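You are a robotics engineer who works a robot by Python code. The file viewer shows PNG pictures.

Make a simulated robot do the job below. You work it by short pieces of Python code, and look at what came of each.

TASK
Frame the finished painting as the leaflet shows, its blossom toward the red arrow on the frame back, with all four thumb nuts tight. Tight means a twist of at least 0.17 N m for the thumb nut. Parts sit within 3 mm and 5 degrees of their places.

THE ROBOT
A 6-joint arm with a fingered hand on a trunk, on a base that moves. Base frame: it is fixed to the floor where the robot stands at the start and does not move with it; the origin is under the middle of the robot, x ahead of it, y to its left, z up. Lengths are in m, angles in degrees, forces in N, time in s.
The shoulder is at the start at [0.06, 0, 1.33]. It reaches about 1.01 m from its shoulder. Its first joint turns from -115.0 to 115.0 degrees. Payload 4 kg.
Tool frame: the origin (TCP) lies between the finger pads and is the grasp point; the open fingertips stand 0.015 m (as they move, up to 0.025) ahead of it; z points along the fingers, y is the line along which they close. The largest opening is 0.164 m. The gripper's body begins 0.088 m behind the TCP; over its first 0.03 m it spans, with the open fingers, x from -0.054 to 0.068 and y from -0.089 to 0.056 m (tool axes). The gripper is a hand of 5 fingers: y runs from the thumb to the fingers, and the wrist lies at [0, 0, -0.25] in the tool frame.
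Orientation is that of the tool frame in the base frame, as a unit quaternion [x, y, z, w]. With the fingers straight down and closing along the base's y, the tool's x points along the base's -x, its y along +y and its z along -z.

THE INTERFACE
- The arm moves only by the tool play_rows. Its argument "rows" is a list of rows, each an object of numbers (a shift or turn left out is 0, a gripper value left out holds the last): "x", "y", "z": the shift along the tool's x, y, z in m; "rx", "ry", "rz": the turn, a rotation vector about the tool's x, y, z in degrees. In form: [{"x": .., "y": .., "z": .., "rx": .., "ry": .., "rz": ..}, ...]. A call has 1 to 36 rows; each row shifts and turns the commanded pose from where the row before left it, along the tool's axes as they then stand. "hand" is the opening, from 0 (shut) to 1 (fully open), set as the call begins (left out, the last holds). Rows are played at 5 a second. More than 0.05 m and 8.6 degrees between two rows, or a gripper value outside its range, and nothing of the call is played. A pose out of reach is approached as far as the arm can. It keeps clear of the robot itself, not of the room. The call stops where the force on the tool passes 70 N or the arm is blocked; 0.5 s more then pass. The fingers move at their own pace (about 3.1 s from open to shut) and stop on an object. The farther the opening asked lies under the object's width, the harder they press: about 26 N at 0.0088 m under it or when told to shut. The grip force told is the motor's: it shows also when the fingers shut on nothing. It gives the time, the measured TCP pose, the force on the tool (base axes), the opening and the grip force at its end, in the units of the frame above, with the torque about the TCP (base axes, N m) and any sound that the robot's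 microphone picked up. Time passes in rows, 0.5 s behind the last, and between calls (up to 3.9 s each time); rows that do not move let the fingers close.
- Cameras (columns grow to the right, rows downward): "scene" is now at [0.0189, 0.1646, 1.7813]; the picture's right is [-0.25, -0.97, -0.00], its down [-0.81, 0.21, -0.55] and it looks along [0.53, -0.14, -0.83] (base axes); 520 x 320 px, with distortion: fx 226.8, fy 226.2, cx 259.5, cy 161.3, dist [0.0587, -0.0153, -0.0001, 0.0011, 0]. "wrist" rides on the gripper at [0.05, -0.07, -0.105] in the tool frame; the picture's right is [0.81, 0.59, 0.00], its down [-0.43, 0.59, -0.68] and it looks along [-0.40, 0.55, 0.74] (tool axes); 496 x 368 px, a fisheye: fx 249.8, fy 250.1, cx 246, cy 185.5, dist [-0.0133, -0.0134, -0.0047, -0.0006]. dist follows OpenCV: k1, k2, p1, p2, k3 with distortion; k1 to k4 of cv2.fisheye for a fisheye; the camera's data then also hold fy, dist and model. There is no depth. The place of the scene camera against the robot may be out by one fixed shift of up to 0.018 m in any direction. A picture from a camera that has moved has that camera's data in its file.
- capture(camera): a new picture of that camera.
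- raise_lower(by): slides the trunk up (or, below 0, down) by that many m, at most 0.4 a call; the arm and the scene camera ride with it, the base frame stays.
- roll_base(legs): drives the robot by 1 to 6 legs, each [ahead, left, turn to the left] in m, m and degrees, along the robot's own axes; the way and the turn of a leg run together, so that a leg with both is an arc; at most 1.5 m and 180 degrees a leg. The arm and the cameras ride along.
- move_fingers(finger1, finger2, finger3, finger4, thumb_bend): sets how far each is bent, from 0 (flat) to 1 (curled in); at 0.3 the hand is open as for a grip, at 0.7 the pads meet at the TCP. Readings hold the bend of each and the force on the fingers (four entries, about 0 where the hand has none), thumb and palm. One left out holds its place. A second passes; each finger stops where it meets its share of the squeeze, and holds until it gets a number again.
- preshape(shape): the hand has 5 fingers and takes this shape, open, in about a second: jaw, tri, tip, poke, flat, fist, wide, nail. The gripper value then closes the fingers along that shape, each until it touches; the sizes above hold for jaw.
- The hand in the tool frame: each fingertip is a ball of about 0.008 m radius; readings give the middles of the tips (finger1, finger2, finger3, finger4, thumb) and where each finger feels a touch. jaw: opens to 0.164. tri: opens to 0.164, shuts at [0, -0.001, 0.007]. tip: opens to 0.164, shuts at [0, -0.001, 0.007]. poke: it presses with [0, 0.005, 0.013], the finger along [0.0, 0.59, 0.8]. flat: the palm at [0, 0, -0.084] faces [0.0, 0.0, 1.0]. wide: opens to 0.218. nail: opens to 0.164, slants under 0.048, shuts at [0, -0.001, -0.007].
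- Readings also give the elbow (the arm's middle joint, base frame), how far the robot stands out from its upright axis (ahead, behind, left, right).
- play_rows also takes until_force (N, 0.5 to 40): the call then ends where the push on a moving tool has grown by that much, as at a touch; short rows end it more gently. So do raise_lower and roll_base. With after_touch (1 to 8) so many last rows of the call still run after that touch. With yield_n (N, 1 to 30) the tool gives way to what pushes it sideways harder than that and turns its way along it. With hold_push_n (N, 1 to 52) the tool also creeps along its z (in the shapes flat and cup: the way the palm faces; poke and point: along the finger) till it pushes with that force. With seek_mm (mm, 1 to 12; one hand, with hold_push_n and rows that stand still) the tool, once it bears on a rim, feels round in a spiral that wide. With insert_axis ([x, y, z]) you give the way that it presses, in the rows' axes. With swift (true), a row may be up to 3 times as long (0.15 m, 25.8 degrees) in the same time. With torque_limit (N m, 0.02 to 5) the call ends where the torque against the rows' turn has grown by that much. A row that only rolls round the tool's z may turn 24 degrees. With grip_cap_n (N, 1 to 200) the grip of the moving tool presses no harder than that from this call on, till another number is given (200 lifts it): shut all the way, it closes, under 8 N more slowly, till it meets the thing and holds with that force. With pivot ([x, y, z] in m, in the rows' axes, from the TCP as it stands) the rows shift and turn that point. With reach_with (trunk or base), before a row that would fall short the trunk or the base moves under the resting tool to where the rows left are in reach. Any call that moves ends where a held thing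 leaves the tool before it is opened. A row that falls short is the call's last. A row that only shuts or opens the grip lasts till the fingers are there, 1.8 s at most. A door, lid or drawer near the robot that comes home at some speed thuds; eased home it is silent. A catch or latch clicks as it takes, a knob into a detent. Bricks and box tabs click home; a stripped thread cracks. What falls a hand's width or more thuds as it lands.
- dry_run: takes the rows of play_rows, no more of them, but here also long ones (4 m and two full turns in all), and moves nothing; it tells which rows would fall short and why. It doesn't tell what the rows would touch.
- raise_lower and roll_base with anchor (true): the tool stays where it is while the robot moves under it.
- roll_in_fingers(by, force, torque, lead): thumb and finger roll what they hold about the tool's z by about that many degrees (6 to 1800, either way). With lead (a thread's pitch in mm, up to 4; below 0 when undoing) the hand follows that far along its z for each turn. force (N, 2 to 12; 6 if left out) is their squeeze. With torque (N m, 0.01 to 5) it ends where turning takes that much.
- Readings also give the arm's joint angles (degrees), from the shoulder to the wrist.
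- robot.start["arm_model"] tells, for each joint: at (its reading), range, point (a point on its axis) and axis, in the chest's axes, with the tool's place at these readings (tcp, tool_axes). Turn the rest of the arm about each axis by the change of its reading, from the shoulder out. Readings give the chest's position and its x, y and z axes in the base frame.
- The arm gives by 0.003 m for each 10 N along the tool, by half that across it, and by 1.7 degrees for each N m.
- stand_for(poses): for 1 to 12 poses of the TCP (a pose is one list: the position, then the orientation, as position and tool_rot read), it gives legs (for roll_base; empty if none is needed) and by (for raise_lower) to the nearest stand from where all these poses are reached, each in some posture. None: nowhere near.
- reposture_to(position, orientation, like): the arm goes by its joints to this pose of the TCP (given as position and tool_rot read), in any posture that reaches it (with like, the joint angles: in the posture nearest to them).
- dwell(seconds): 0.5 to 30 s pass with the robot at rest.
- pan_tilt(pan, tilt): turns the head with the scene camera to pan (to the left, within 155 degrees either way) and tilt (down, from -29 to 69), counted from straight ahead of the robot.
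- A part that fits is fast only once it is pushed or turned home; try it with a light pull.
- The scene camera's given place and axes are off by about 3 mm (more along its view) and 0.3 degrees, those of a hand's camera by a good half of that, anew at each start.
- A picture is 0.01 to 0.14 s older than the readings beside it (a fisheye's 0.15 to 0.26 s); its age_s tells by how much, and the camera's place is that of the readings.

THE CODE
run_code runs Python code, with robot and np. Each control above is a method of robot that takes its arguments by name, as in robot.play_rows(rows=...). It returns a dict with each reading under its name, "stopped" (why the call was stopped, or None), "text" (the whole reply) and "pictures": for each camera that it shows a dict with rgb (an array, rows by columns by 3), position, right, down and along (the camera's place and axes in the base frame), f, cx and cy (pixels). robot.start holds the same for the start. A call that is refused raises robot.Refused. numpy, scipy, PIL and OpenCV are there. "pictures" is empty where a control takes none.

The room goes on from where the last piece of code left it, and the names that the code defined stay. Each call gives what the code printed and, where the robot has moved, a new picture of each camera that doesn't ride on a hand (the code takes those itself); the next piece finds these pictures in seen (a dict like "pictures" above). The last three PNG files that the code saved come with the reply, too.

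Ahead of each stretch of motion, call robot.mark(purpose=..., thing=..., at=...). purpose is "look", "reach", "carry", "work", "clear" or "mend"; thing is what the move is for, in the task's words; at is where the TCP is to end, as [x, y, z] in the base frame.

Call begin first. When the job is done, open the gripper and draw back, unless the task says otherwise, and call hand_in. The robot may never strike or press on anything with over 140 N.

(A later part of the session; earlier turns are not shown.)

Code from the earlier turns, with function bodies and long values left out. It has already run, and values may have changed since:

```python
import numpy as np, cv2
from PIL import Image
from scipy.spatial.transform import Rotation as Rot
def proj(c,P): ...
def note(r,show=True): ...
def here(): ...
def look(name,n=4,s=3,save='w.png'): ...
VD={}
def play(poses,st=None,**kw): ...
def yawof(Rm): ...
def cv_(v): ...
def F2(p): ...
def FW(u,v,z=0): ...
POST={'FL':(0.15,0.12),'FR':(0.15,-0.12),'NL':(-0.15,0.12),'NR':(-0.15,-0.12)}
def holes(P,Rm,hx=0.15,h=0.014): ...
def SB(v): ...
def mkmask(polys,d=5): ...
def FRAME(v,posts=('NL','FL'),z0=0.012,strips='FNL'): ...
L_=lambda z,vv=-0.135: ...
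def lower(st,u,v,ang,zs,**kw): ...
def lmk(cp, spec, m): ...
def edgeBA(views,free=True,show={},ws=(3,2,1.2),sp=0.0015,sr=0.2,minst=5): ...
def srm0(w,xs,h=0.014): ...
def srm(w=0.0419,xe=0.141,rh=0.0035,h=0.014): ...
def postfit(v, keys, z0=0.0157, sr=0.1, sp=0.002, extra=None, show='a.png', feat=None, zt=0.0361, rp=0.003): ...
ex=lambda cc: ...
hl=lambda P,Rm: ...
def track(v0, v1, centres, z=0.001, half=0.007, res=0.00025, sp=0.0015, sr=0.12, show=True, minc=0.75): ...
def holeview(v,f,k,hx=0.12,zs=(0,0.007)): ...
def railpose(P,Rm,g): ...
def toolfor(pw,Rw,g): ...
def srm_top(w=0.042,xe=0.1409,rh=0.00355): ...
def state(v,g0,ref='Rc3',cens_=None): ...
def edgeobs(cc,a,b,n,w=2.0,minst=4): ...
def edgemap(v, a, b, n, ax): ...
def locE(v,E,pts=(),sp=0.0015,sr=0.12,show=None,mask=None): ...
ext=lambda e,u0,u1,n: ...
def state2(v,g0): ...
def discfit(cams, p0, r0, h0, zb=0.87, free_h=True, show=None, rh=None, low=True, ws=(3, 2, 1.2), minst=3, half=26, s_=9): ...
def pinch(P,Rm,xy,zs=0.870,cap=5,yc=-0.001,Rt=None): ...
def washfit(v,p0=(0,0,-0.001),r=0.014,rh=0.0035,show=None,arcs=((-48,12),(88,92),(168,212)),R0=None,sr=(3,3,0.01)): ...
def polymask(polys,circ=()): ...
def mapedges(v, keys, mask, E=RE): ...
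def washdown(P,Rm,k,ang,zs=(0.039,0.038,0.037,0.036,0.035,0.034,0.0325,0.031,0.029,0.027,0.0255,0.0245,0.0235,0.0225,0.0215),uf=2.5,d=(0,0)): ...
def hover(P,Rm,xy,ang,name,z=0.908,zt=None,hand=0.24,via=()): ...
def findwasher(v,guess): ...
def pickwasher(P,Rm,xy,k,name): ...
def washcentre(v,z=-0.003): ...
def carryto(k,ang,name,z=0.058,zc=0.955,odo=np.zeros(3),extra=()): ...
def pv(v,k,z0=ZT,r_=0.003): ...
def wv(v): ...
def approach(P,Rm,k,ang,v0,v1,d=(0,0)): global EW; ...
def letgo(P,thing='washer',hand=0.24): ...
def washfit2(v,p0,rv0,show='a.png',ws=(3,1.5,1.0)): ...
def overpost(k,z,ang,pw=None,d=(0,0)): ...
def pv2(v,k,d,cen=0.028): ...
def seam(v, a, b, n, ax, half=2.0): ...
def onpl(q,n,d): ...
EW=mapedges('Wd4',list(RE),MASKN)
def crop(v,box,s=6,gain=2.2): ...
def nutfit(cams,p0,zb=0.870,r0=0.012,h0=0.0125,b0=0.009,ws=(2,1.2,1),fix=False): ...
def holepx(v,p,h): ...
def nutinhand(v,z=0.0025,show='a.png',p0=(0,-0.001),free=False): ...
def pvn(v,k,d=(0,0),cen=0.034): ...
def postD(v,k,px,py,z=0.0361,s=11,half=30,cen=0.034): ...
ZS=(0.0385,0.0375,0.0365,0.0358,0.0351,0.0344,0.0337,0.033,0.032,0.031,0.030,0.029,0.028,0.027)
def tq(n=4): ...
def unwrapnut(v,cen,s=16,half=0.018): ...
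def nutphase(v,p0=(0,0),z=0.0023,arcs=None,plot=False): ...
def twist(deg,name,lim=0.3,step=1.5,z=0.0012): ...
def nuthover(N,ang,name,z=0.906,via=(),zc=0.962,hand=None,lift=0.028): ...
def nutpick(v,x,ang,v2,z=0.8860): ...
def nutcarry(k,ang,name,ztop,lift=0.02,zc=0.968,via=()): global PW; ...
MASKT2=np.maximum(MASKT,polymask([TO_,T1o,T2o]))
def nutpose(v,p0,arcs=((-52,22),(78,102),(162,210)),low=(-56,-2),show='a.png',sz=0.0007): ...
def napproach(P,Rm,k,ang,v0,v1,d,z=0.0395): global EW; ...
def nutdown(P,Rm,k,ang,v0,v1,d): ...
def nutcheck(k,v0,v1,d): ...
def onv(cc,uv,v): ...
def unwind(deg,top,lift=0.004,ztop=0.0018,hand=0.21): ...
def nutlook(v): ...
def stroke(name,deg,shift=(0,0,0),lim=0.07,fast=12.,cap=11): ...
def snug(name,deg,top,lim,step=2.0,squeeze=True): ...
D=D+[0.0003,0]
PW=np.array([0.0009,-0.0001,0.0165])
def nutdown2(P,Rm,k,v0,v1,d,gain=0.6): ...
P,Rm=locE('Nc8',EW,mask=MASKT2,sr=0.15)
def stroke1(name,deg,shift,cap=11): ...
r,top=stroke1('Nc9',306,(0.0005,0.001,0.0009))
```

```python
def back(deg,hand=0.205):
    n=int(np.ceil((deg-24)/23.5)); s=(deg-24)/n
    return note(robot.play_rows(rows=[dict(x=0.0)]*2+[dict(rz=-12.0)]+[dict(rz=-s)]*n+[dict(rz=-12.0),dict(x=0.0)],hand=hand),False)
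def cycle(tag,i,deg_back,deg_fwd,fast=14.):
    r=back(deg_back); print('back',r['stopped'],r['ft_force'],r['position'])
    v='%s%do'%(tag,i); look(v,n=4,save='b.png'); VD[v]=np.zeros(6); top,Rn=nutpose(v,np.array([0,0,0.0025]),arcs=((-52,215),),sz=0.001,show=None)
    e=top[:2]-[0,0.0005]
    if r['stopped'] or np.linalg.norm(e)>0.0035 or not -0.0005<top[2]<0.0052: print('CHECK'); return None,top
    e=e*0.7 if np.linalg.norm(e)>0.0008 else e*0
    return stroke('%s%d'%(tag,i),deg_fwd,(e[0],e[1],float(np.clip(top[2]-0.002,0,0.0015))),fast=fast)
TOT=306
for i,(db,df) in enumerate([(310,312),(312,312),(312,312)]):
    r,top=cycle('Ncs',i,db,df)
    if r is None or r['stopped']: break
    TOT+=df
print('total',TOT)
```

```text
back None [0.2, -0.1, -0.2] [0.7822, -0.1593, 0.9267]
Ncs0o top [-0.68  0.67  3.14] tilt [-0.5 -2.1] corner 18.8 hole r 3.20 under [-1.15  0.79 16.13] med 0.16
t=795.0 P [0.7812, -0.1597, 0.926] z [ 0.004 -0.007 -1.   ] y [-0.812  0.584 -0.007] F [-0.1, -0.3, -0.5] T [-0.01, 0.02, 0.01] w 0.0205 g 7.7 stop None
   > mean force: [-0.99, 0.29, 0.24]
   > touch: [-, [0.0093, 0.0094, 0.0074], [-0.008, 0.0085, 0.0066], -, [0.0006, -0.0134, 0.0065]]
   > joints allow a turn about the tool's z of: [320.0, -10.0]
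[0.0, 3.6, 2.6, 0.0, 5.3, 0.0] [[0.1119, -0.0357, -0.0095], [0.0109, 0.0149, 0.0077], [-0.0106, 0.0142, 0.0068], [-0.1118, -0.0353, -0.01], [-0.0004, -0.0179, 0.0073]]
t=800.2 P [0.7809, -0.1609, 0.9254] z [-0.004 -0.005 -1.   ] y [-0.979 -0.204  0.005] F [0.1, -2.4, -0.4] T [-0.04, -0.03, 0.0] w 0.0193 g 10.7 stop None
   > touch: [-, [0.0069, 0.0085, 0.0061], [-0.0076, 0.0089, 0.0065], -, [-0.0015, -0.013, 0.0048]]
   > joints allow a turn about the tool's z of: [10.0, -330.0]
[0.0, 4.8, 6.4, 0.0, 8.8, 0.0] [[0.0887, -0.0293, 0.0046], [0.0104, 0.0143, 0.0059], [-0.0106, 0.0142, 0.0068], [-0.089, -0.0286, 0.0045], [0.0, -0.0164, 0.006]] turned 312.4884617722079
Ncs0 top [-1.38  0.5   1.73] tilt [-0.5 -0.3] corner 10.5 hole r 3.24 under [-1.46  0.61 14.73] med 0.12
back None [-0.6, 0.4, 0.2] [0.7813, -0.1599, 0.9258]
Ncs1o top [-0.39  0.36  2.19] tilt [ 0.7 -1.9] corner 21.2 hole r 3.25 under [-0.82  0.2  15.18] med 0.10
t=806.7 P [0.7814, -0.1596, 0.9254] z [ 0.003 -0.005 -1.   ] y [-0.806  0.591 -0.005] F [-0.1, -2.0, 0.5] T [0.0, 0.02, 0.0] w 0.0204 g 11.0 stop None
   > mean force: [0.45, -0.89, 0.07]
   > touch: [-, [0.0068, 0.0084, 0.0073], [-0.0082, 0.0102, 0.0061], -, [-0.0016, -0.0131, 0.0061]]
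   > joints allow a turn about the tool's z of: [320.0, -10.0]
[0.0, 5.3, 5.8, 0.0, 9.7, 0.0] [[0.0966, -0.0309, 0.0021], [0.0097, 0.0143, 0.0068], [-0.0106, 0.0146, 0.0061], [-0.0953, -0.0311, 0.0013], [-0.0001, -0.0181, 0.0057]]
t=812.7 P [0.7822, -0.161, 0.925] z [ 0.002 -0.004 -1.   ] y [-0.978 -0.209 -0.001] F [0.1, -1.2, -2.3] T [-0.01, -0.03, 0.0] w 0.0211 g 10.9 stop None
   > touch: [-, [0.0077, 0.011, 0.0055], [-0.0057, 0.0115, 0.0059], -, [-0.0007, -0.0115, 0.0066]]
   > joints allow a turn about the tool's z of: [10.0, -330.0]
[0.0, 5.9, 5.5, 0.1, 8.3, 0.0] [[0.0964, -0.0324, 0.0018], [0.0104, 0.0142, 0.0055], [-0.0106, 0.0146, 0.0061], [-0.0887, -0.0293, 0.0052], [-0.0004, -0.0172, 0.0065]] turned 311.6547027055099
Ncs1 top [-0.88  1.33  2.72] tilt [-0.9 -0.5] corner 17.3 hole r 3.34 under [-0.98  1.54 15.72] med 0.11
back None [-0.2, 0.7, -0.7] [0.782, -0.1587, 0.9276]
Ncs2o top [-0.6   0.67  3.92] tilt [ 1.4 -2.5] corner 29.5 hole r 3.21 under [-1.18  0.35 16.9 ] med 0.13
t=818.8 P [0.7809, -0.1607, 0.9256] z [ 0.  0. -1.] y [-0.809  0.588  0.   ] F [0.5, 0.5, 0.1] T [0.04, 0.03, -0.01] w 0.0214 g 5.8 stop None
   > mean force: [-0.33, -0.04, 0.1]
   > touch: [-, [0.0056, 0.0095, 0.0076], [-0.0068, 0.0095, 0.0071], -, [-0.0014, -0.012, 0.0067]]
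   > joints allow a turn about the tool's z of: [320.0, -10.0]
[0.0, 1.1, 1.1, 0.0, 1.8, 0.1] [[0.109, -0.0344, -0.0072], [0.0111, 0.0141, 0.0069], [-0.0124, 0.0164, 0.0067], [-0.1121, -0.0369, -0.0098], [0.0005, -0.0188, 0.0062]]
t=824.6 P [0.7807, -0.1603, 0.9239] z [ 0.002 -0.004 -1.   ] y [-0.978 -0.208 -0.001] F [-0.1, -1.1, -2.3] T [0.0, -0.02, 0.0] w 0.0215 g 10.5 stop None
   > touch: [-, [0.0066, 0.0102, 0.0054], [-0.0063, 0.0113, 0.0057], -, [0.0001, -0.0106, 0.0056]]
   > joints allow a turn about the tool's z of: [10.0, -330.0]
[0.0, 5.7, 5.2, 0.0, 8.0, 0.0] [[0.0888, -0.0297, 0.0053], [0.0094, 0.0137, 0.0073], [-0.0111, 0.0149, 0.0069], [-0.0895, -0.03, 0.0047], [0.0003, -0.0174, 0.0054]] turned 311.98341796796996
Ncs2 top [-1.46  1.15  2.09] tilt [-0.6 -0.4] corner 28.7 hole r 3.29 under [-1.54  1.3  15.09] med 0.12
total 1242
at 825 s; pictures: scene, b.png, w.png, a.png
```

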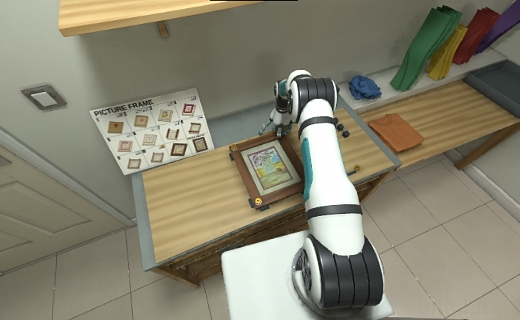

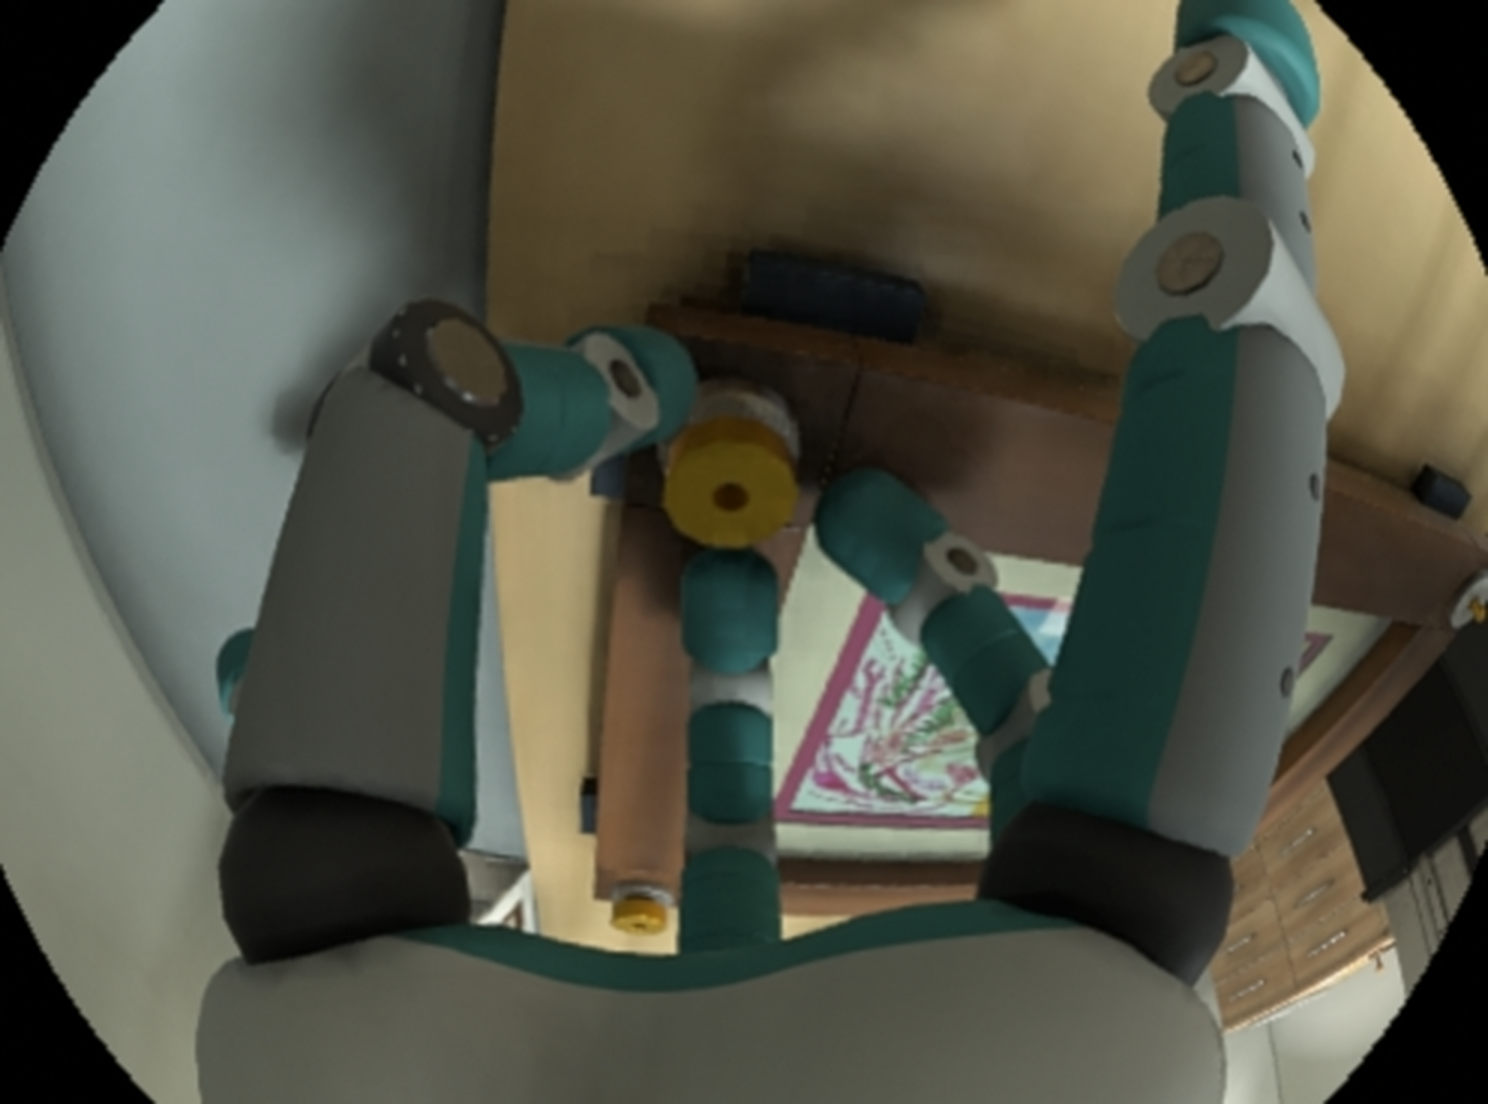

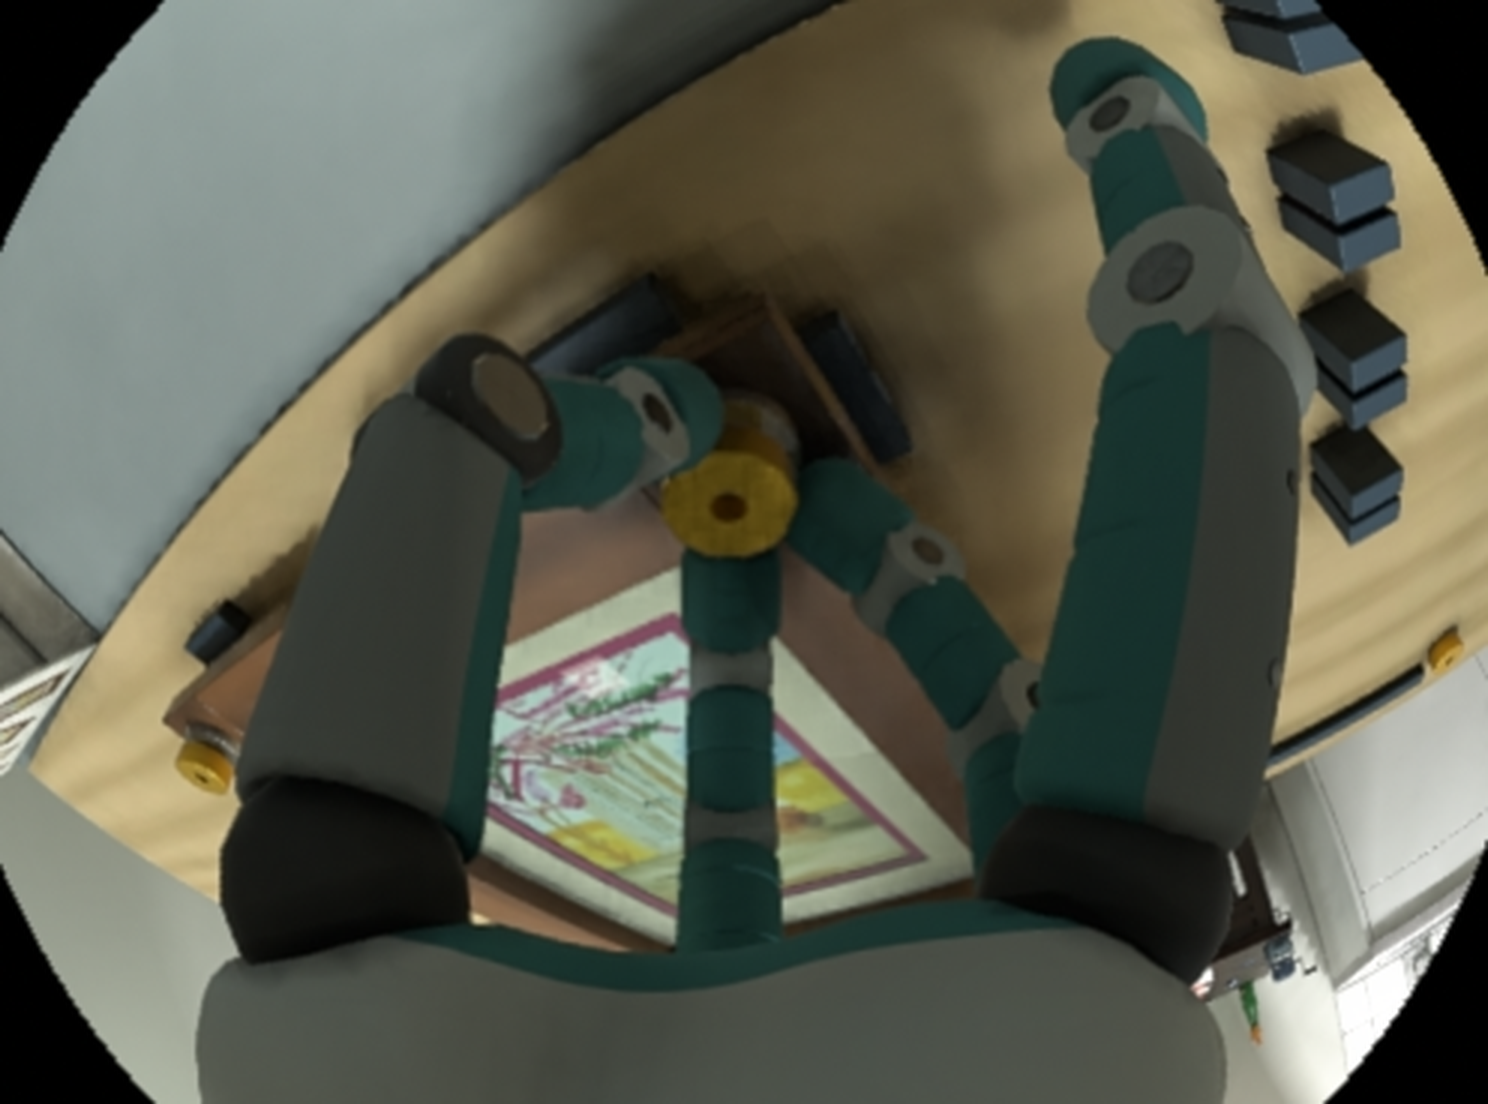

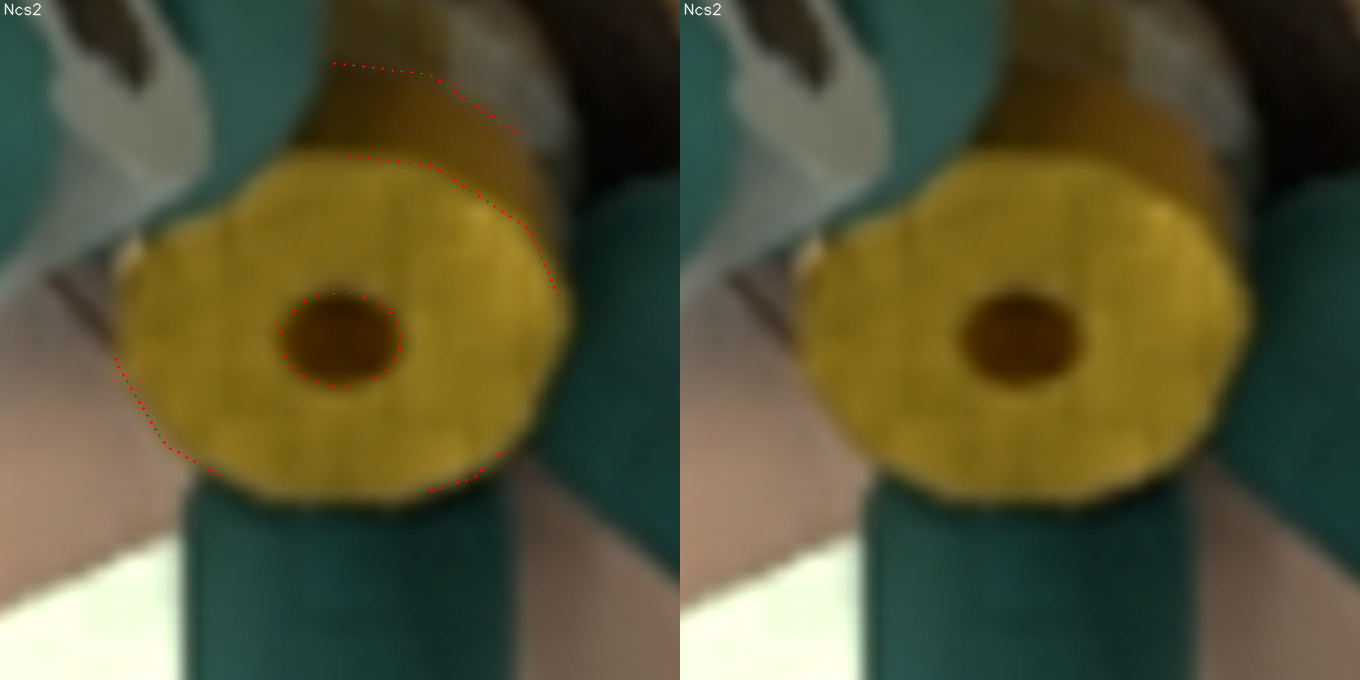

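```python
r,top=cycle('Ncs',3,312,312,fast=10.)
```

```text
back None [0.7, -0.9, 0.4] [0.7805, -0.161, 0.9253]
Ncs3o top [-0.58  0.24  2.87] tilt [ 0.7 -2. ] corner 8.2 hole r 3.22 under [-1.02  0.08 15.87] med 0.18
t=831.1 P [0.7806, -0.1604, 0.9242] z [-0.001 -0.007 -1.   ] y [-0.804  0.595 -0.004] F [1.4, -0.2, -0.2] T [-0.01, -0.03, 0.03] w 0.0163 g 7.5 stop None
   > mean force: [0.51, -0.97, 0.47]
   > touch: [-, [0.0057, 0.0098, 0.0074], [-0.0059, 0.01, 0.0063], -, [0.0001, -0.0114, 0.0076]]
   > joints allow a turn about the tool's z of: [320.0, -10.0]
[0.0, 4.7, 5.0, 0.0, 9.2, 0.1] [[0.0992, -0.0316, 0.0011], [0.0094, 0.0142, 0.0073], [-0.0099, 0.0147, 0.007], [-0.1042, -0.0346, -0.0041], [-0.0009, -0.0168, 0.007]]
t=837.3 P [0.7813, -0.1606, 0.9236] z [ 0.002 -0.002 -1.   ] y [-0.425 -0.905  0.002] F [0.8, 1.5, -0.1] T [-0.01, -0.02, 0.06] w 0.0167 g 10.7 stop stopped in row 27: the torque grew by the amount asked; the commanded pose is now the measured one
   > touch: [-, [0.0062, 0.0114, 0.007], [-0.0075, 0.0102, 0.0071], -, [0.0005, -0.0113, 0.0063]]
   > joints allow a turn about the tool's z of: [60.0, -270.0]
   > stopped in row 27: the torque grew by the amount asked; the commanded pose is now the measured one
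[0.0, 6.2, 6.6, 0.0, 11.3, 0.0] [[0.0965, -0.0315, 0.0021], [0.0094, 0.0142, 0.0073], [-0.0107, 0.0135, 0.0072], [-0.089, -0.0295, 0.0052], [-0.0009, -0.0168, 0.007]] turned 258.66999857523797
Ncs3 top [-1.28  1.57  2.48] tilt [-0.3  0. ] corner 1.3 hole r 3.32 under [-1.28  1.63 15.48] med 0.14
at 837 s; pictures: scene, b.png, w.png, a.png
```

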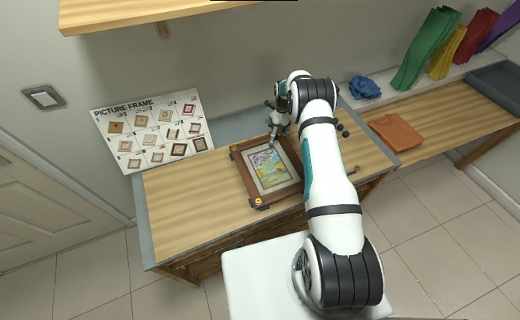

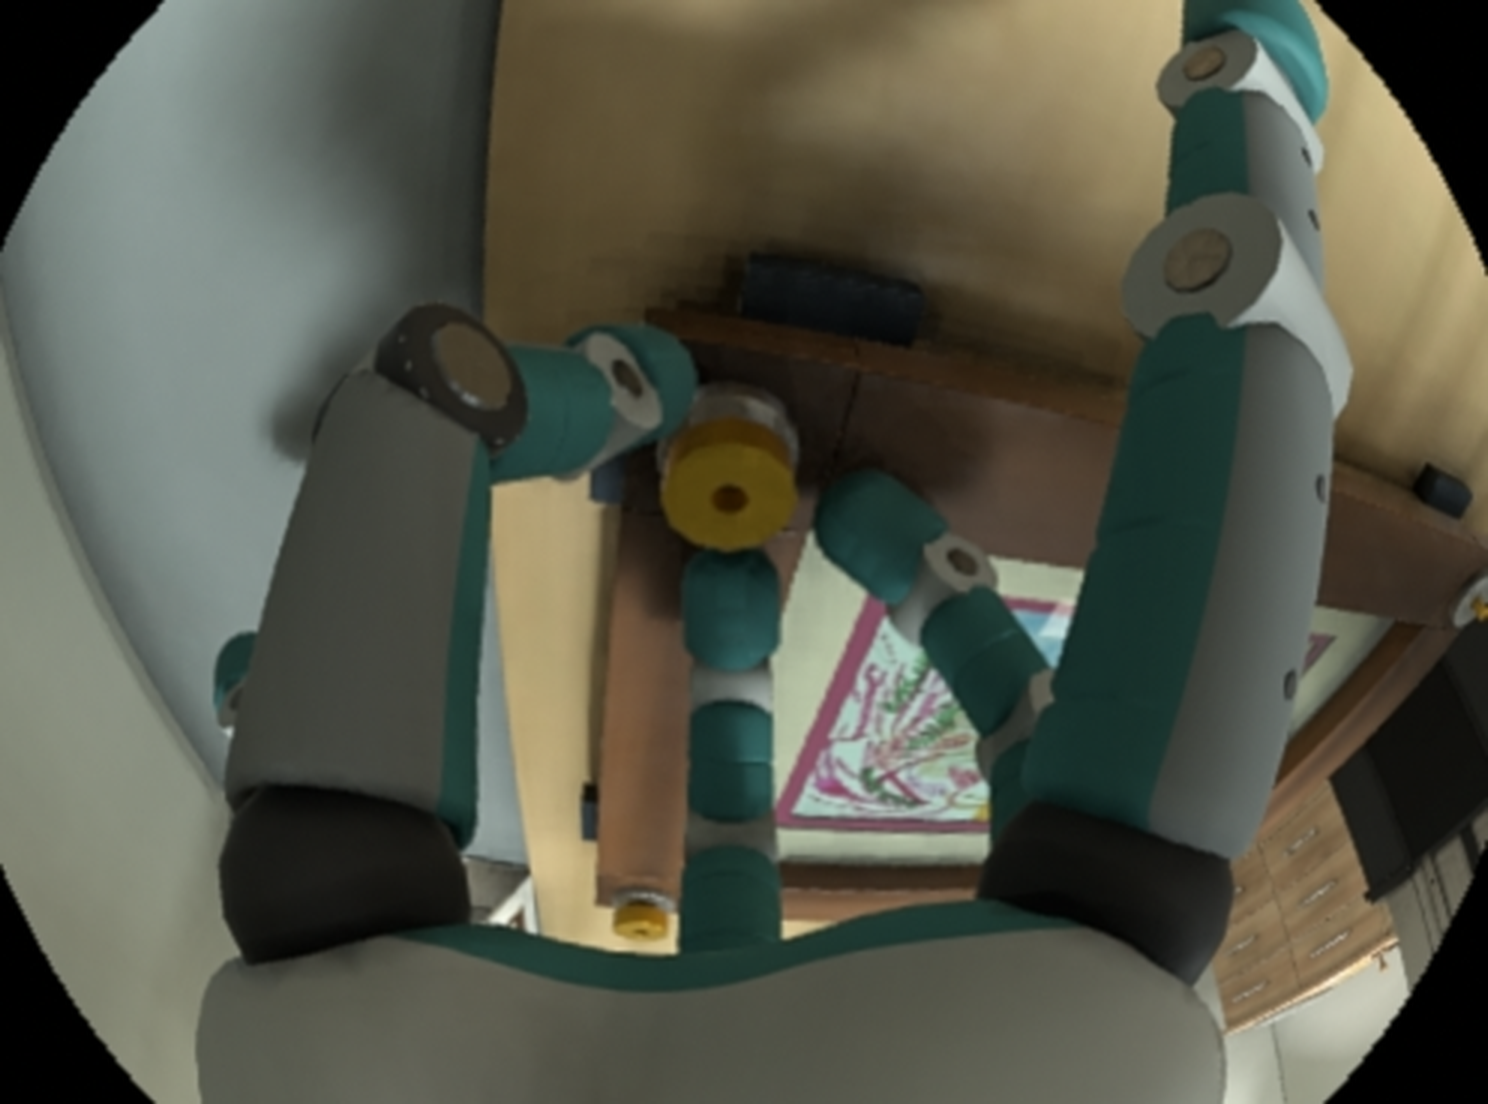

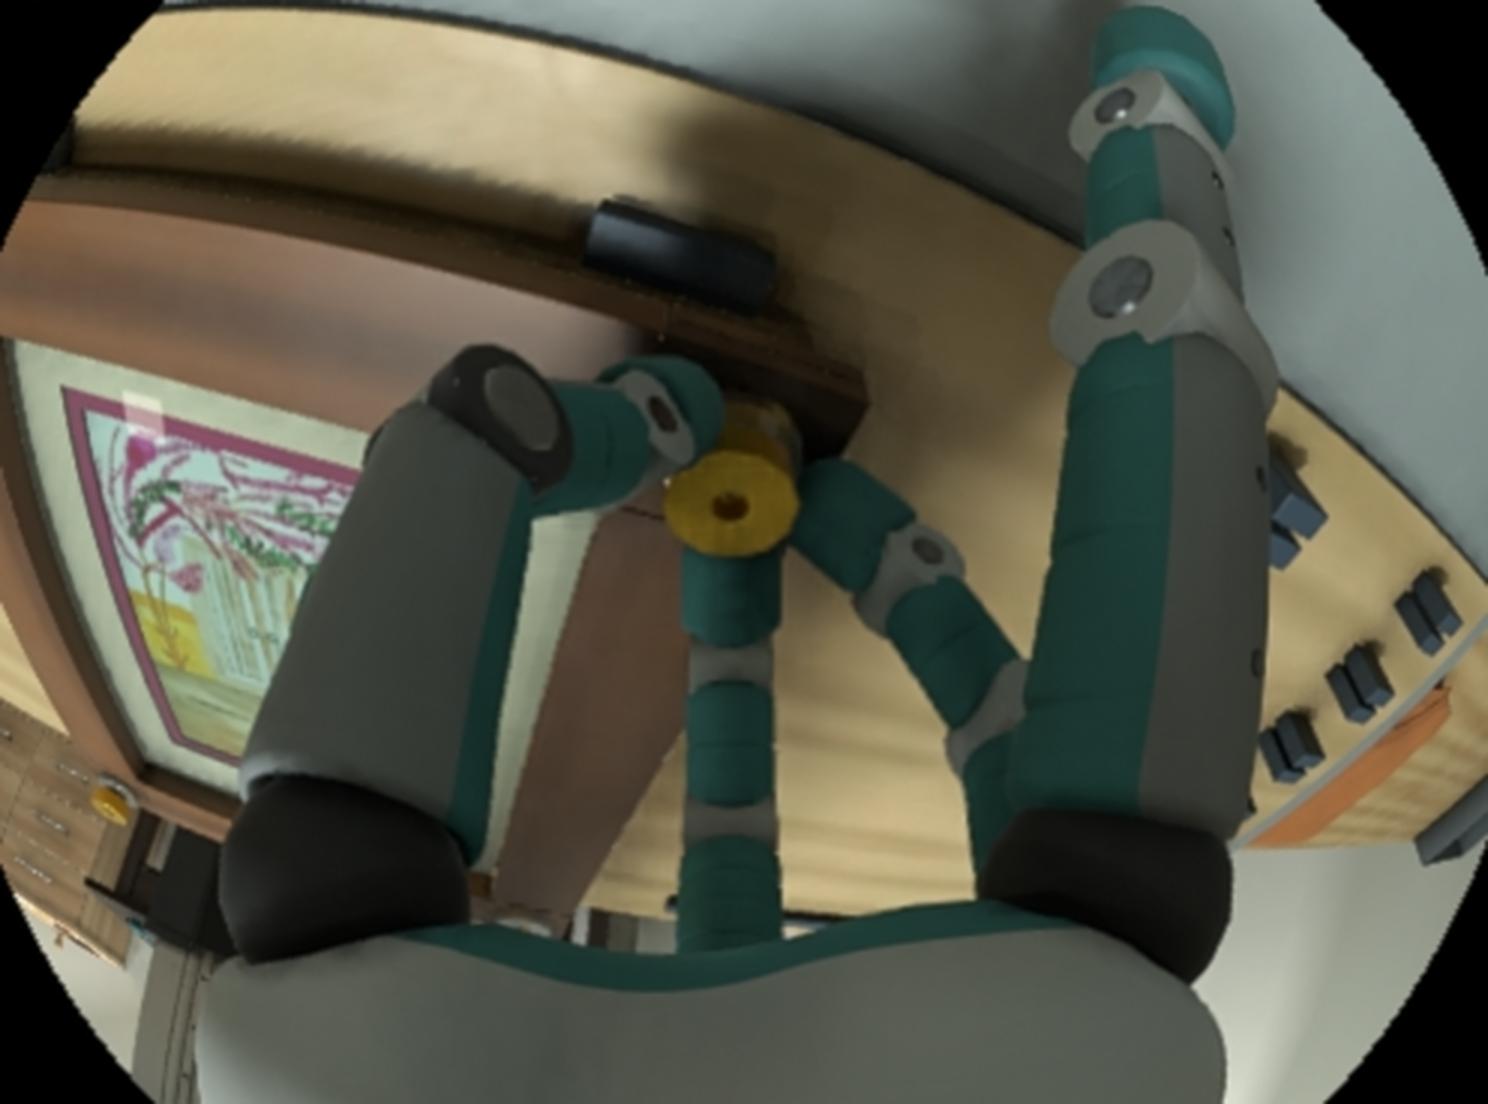

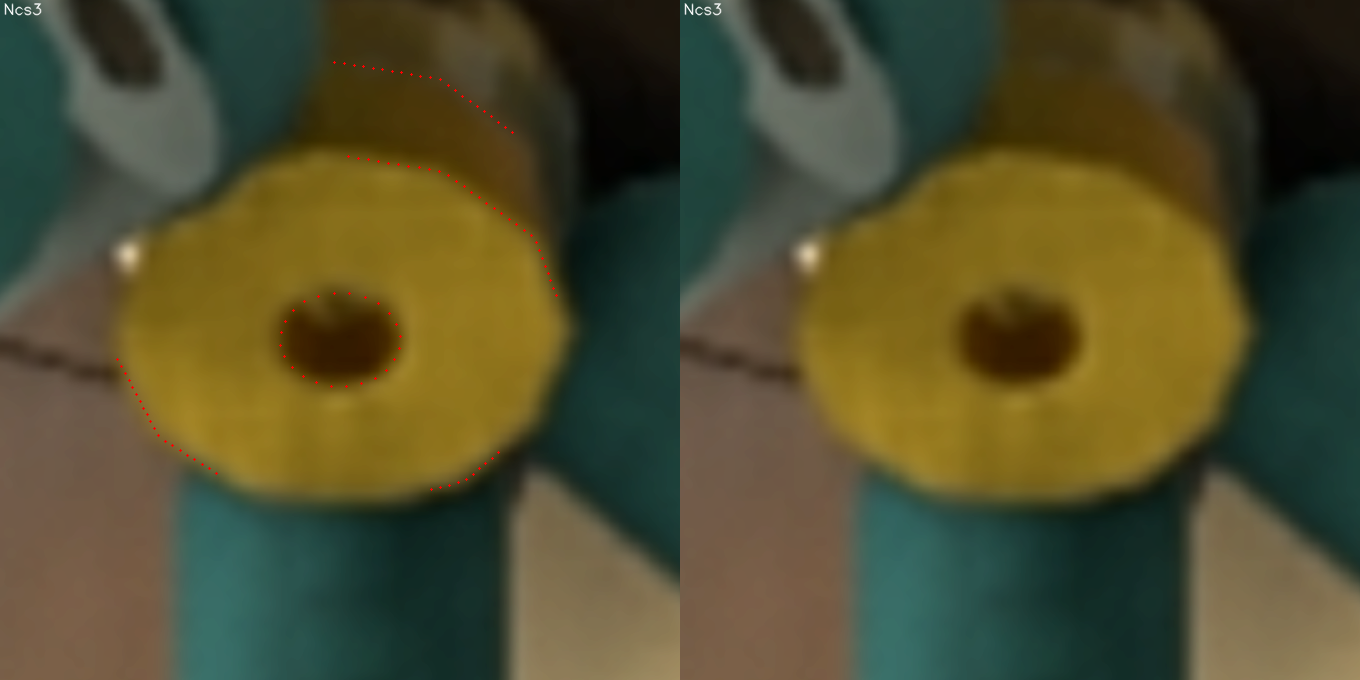

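```python
r,top=snug('Nc10',56,top,0.19)
```

```text
t=837.9 P [0.7814, -0.1603, 0.9231] z [-0.    -0.002 -1.   ] y [-0.424 -0.906  0.002] F [1.0, 1.6, 0.2] T [0.01, 0.01, 0.12] w 0.0174 g 26.0 stop None
   > mean force: [1.38, 1.46, -0.01]
   > touch: [-, [0.0061, 0.0115, 0.0062], [-0.0071, 0.01, 0.0065], -, [-0.0002, -0.0108, 0.0067]]
   > joints allow a turn about the tool's z of: [60.0, -270.0]
[0.0, 15.2, 14.4, 0.0, 24.9, 0.0] [[0.1005, -0.0327, -0.0003], [0.0099, 0.0143, 0.0064], [-0.0106, 0.0145, 0.0062], [-0.0902, -0.0297, 0.0042], [0.0002, -0.0159, 0.0057]]
t=845.7 P [0.7829, -0.1609, 0.9228] z [ 0.001 -0.006 -1.   ] y [-0.963 -0.27   0.001] F [0.1, 1.8, -0.5] T [-0.01, -0.06, 0.23] w 0.0172 g 26.4 stop stopped in row 26: the torque grew by the amount asked; the commanded pose is now the measured one
   > touch: [-, [0.006, 0.0109, 0.0068], [-0.0076, 0.0106, 0.0064], -, [0.0009, -0.0117, 0.0065]]
   > joints allow a turn about the tool's z of: [10.0, -320.0]
   > stopped in row 26: the torque grew by the amount asked; the commanded pose is now the measured one
[0.1, 17.2, 17.2, 0.1, 25.5, 0.0] [[0.0889, -0.0295, 0.0053], [0.0099, 0.0143, 0.0064], [-0.0106, 0.0145, 0.0062], [-0.0897, -0.0292, 0.0044], [0.0, -0.0157, 0.0073]] turned 49.24260196386254
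Nc10 top [-0.66  0.79  0.3 ] tilt [ 1.1 -0.1] corner 27.7 hole r 3.28 under [-0.68  0.54 13.3 ] med 0.16
at 846 s; pictures: scene, w.png, a.png
```

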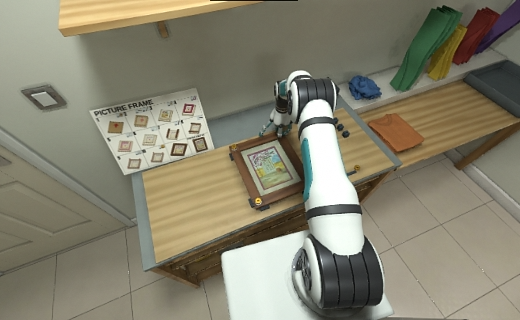

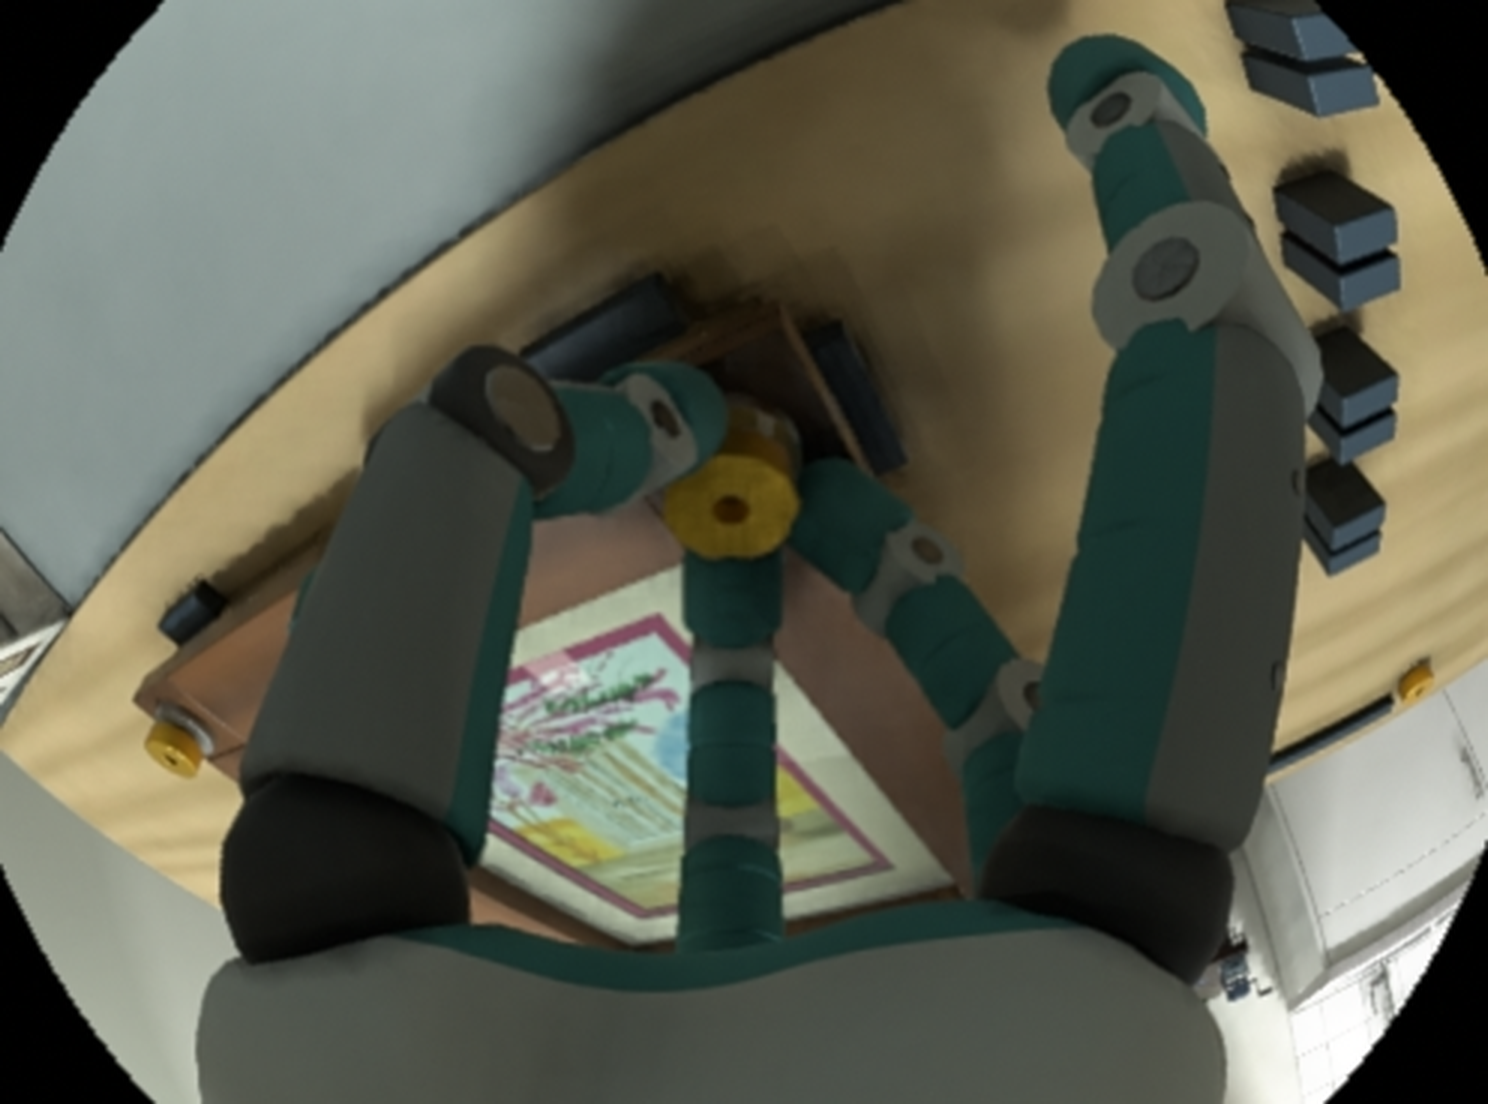

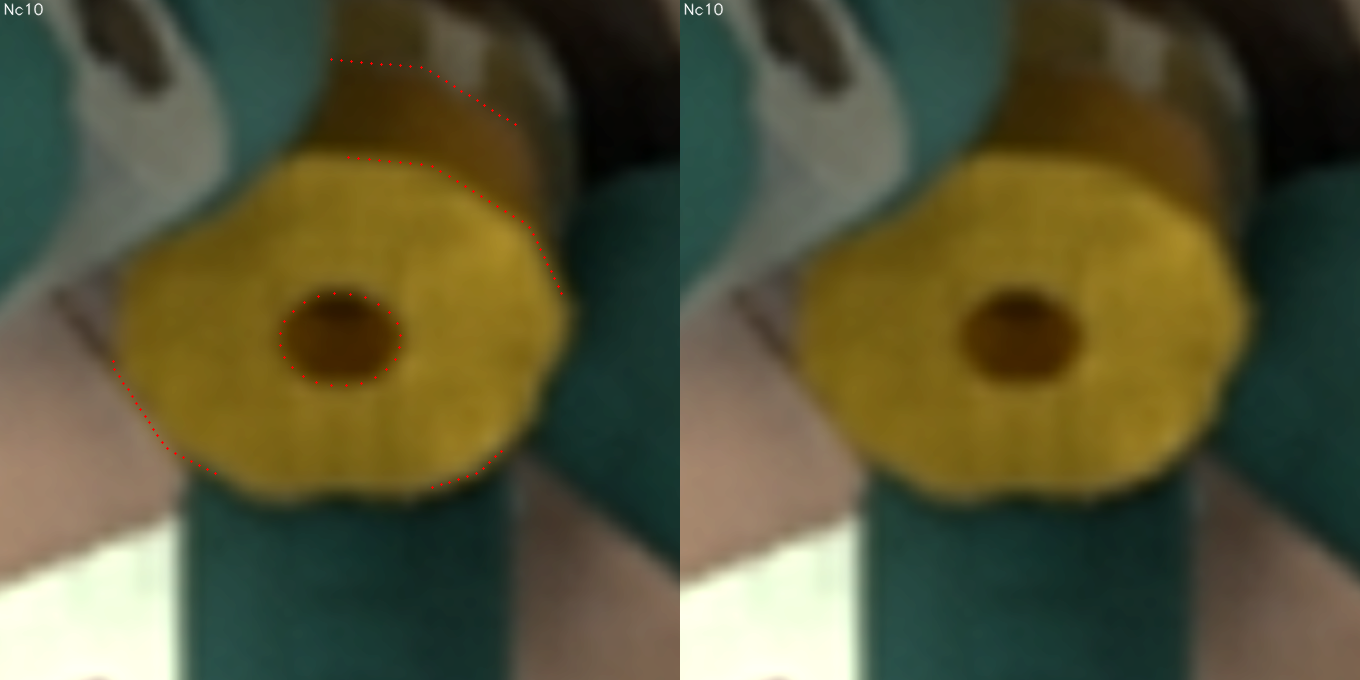

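```python
P,Rm=here()
robot.mark(purpose='clear',thing='thumb nut',at=[float(a) for a in P+[0,0,0.04]])
r=note(robot.play_rows(rows=[dict(x=0.0)]*2,hand=0.21)); print(r['finger forces'])
top=nutlook('Nc11')
def ortho(v,u0,u1,v0,v1,z,res=0.0004):
    cc=cv_(v); us=np.arange(u1,u0,-res); vs=np.arange(v1,v0,-res); V,Uu=np.meshgrid(vs,us)
    O=FW(0,0,z); X=O+Uu.reshape(-1,1)*(FW(1,0,z)-O)+V.reshape(-1,1)*(FW(0,1,z)-O)
    uv=proj(cc,X).reshape(len(us),len(vs),2).astype(np.float32); im=np.ascontiguousarray(np.clip(cv2.remap(cc['rgb'],uv[...,0],uv[...,1],cv2.INTER_CUBIC)*1.3,0,255).astype(np.uint8))
    for a in np.arange(np.ceil(u0*50)/50,u1,0.02): y=int((u1-a)/res); cv2.line(im,(0,y),(im.shape[1],y),(0,255,255),1); cv2.putText(im,'%d'%round(a*1e3),(2,y-2),0,0.4,(255,255,255),1)
    for a in np.arange(np.ceil(v0*50)/50,v1,0.02): x_=int((v1-a)/res); cv2.line(im,(x_,0),(x_,im.shape[0]),(0,255,255),1); cv2.putText(im,'%d'%round(a*1e3),(x_+2,12),0,0.4,(255,255,255),1)
    return im
Image.fromarray(np.vstack([np.hstack([ortho(v,-0.22,-0.1,-0.42,-0.18,z) for z in (-0.0126,0.0004)]) for v in ('Ra1','Rd2','Wa1')])).save('b.png')
```

```text
t=847.3 P [0.7828, -0.1614, 0.9228] z [-0.002 -0.006 -1.   ] y [-0.965 -0.263  0.004] F [-0.7, -0.2, -0.3] T [0.0, -0.03, 0.01] w 0.0344 g 0.0 stop None
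   > mean force: [0.0, 0.46, 0.34]
   > joints allow a turn about the tool's z of: [10.0, -320.0]
[0.0, 0.0, 0.0, 0.0, 0.0, 0.0]
Nc11 top [-1.89  1.6   1.58] tilt [-0.1 -1.1] corner 26.1 hole r 3.27 under [-2.14  1.62 14.57] med 0.13
Nc11 n 98 centre [-1.9  1.6] flats 24.5 corner in tool 27.3 in frame 9.6 med 0.09 mm hand yaw 96.9
at 847 s; pictures: scene, w.png, a.png, b.png
```

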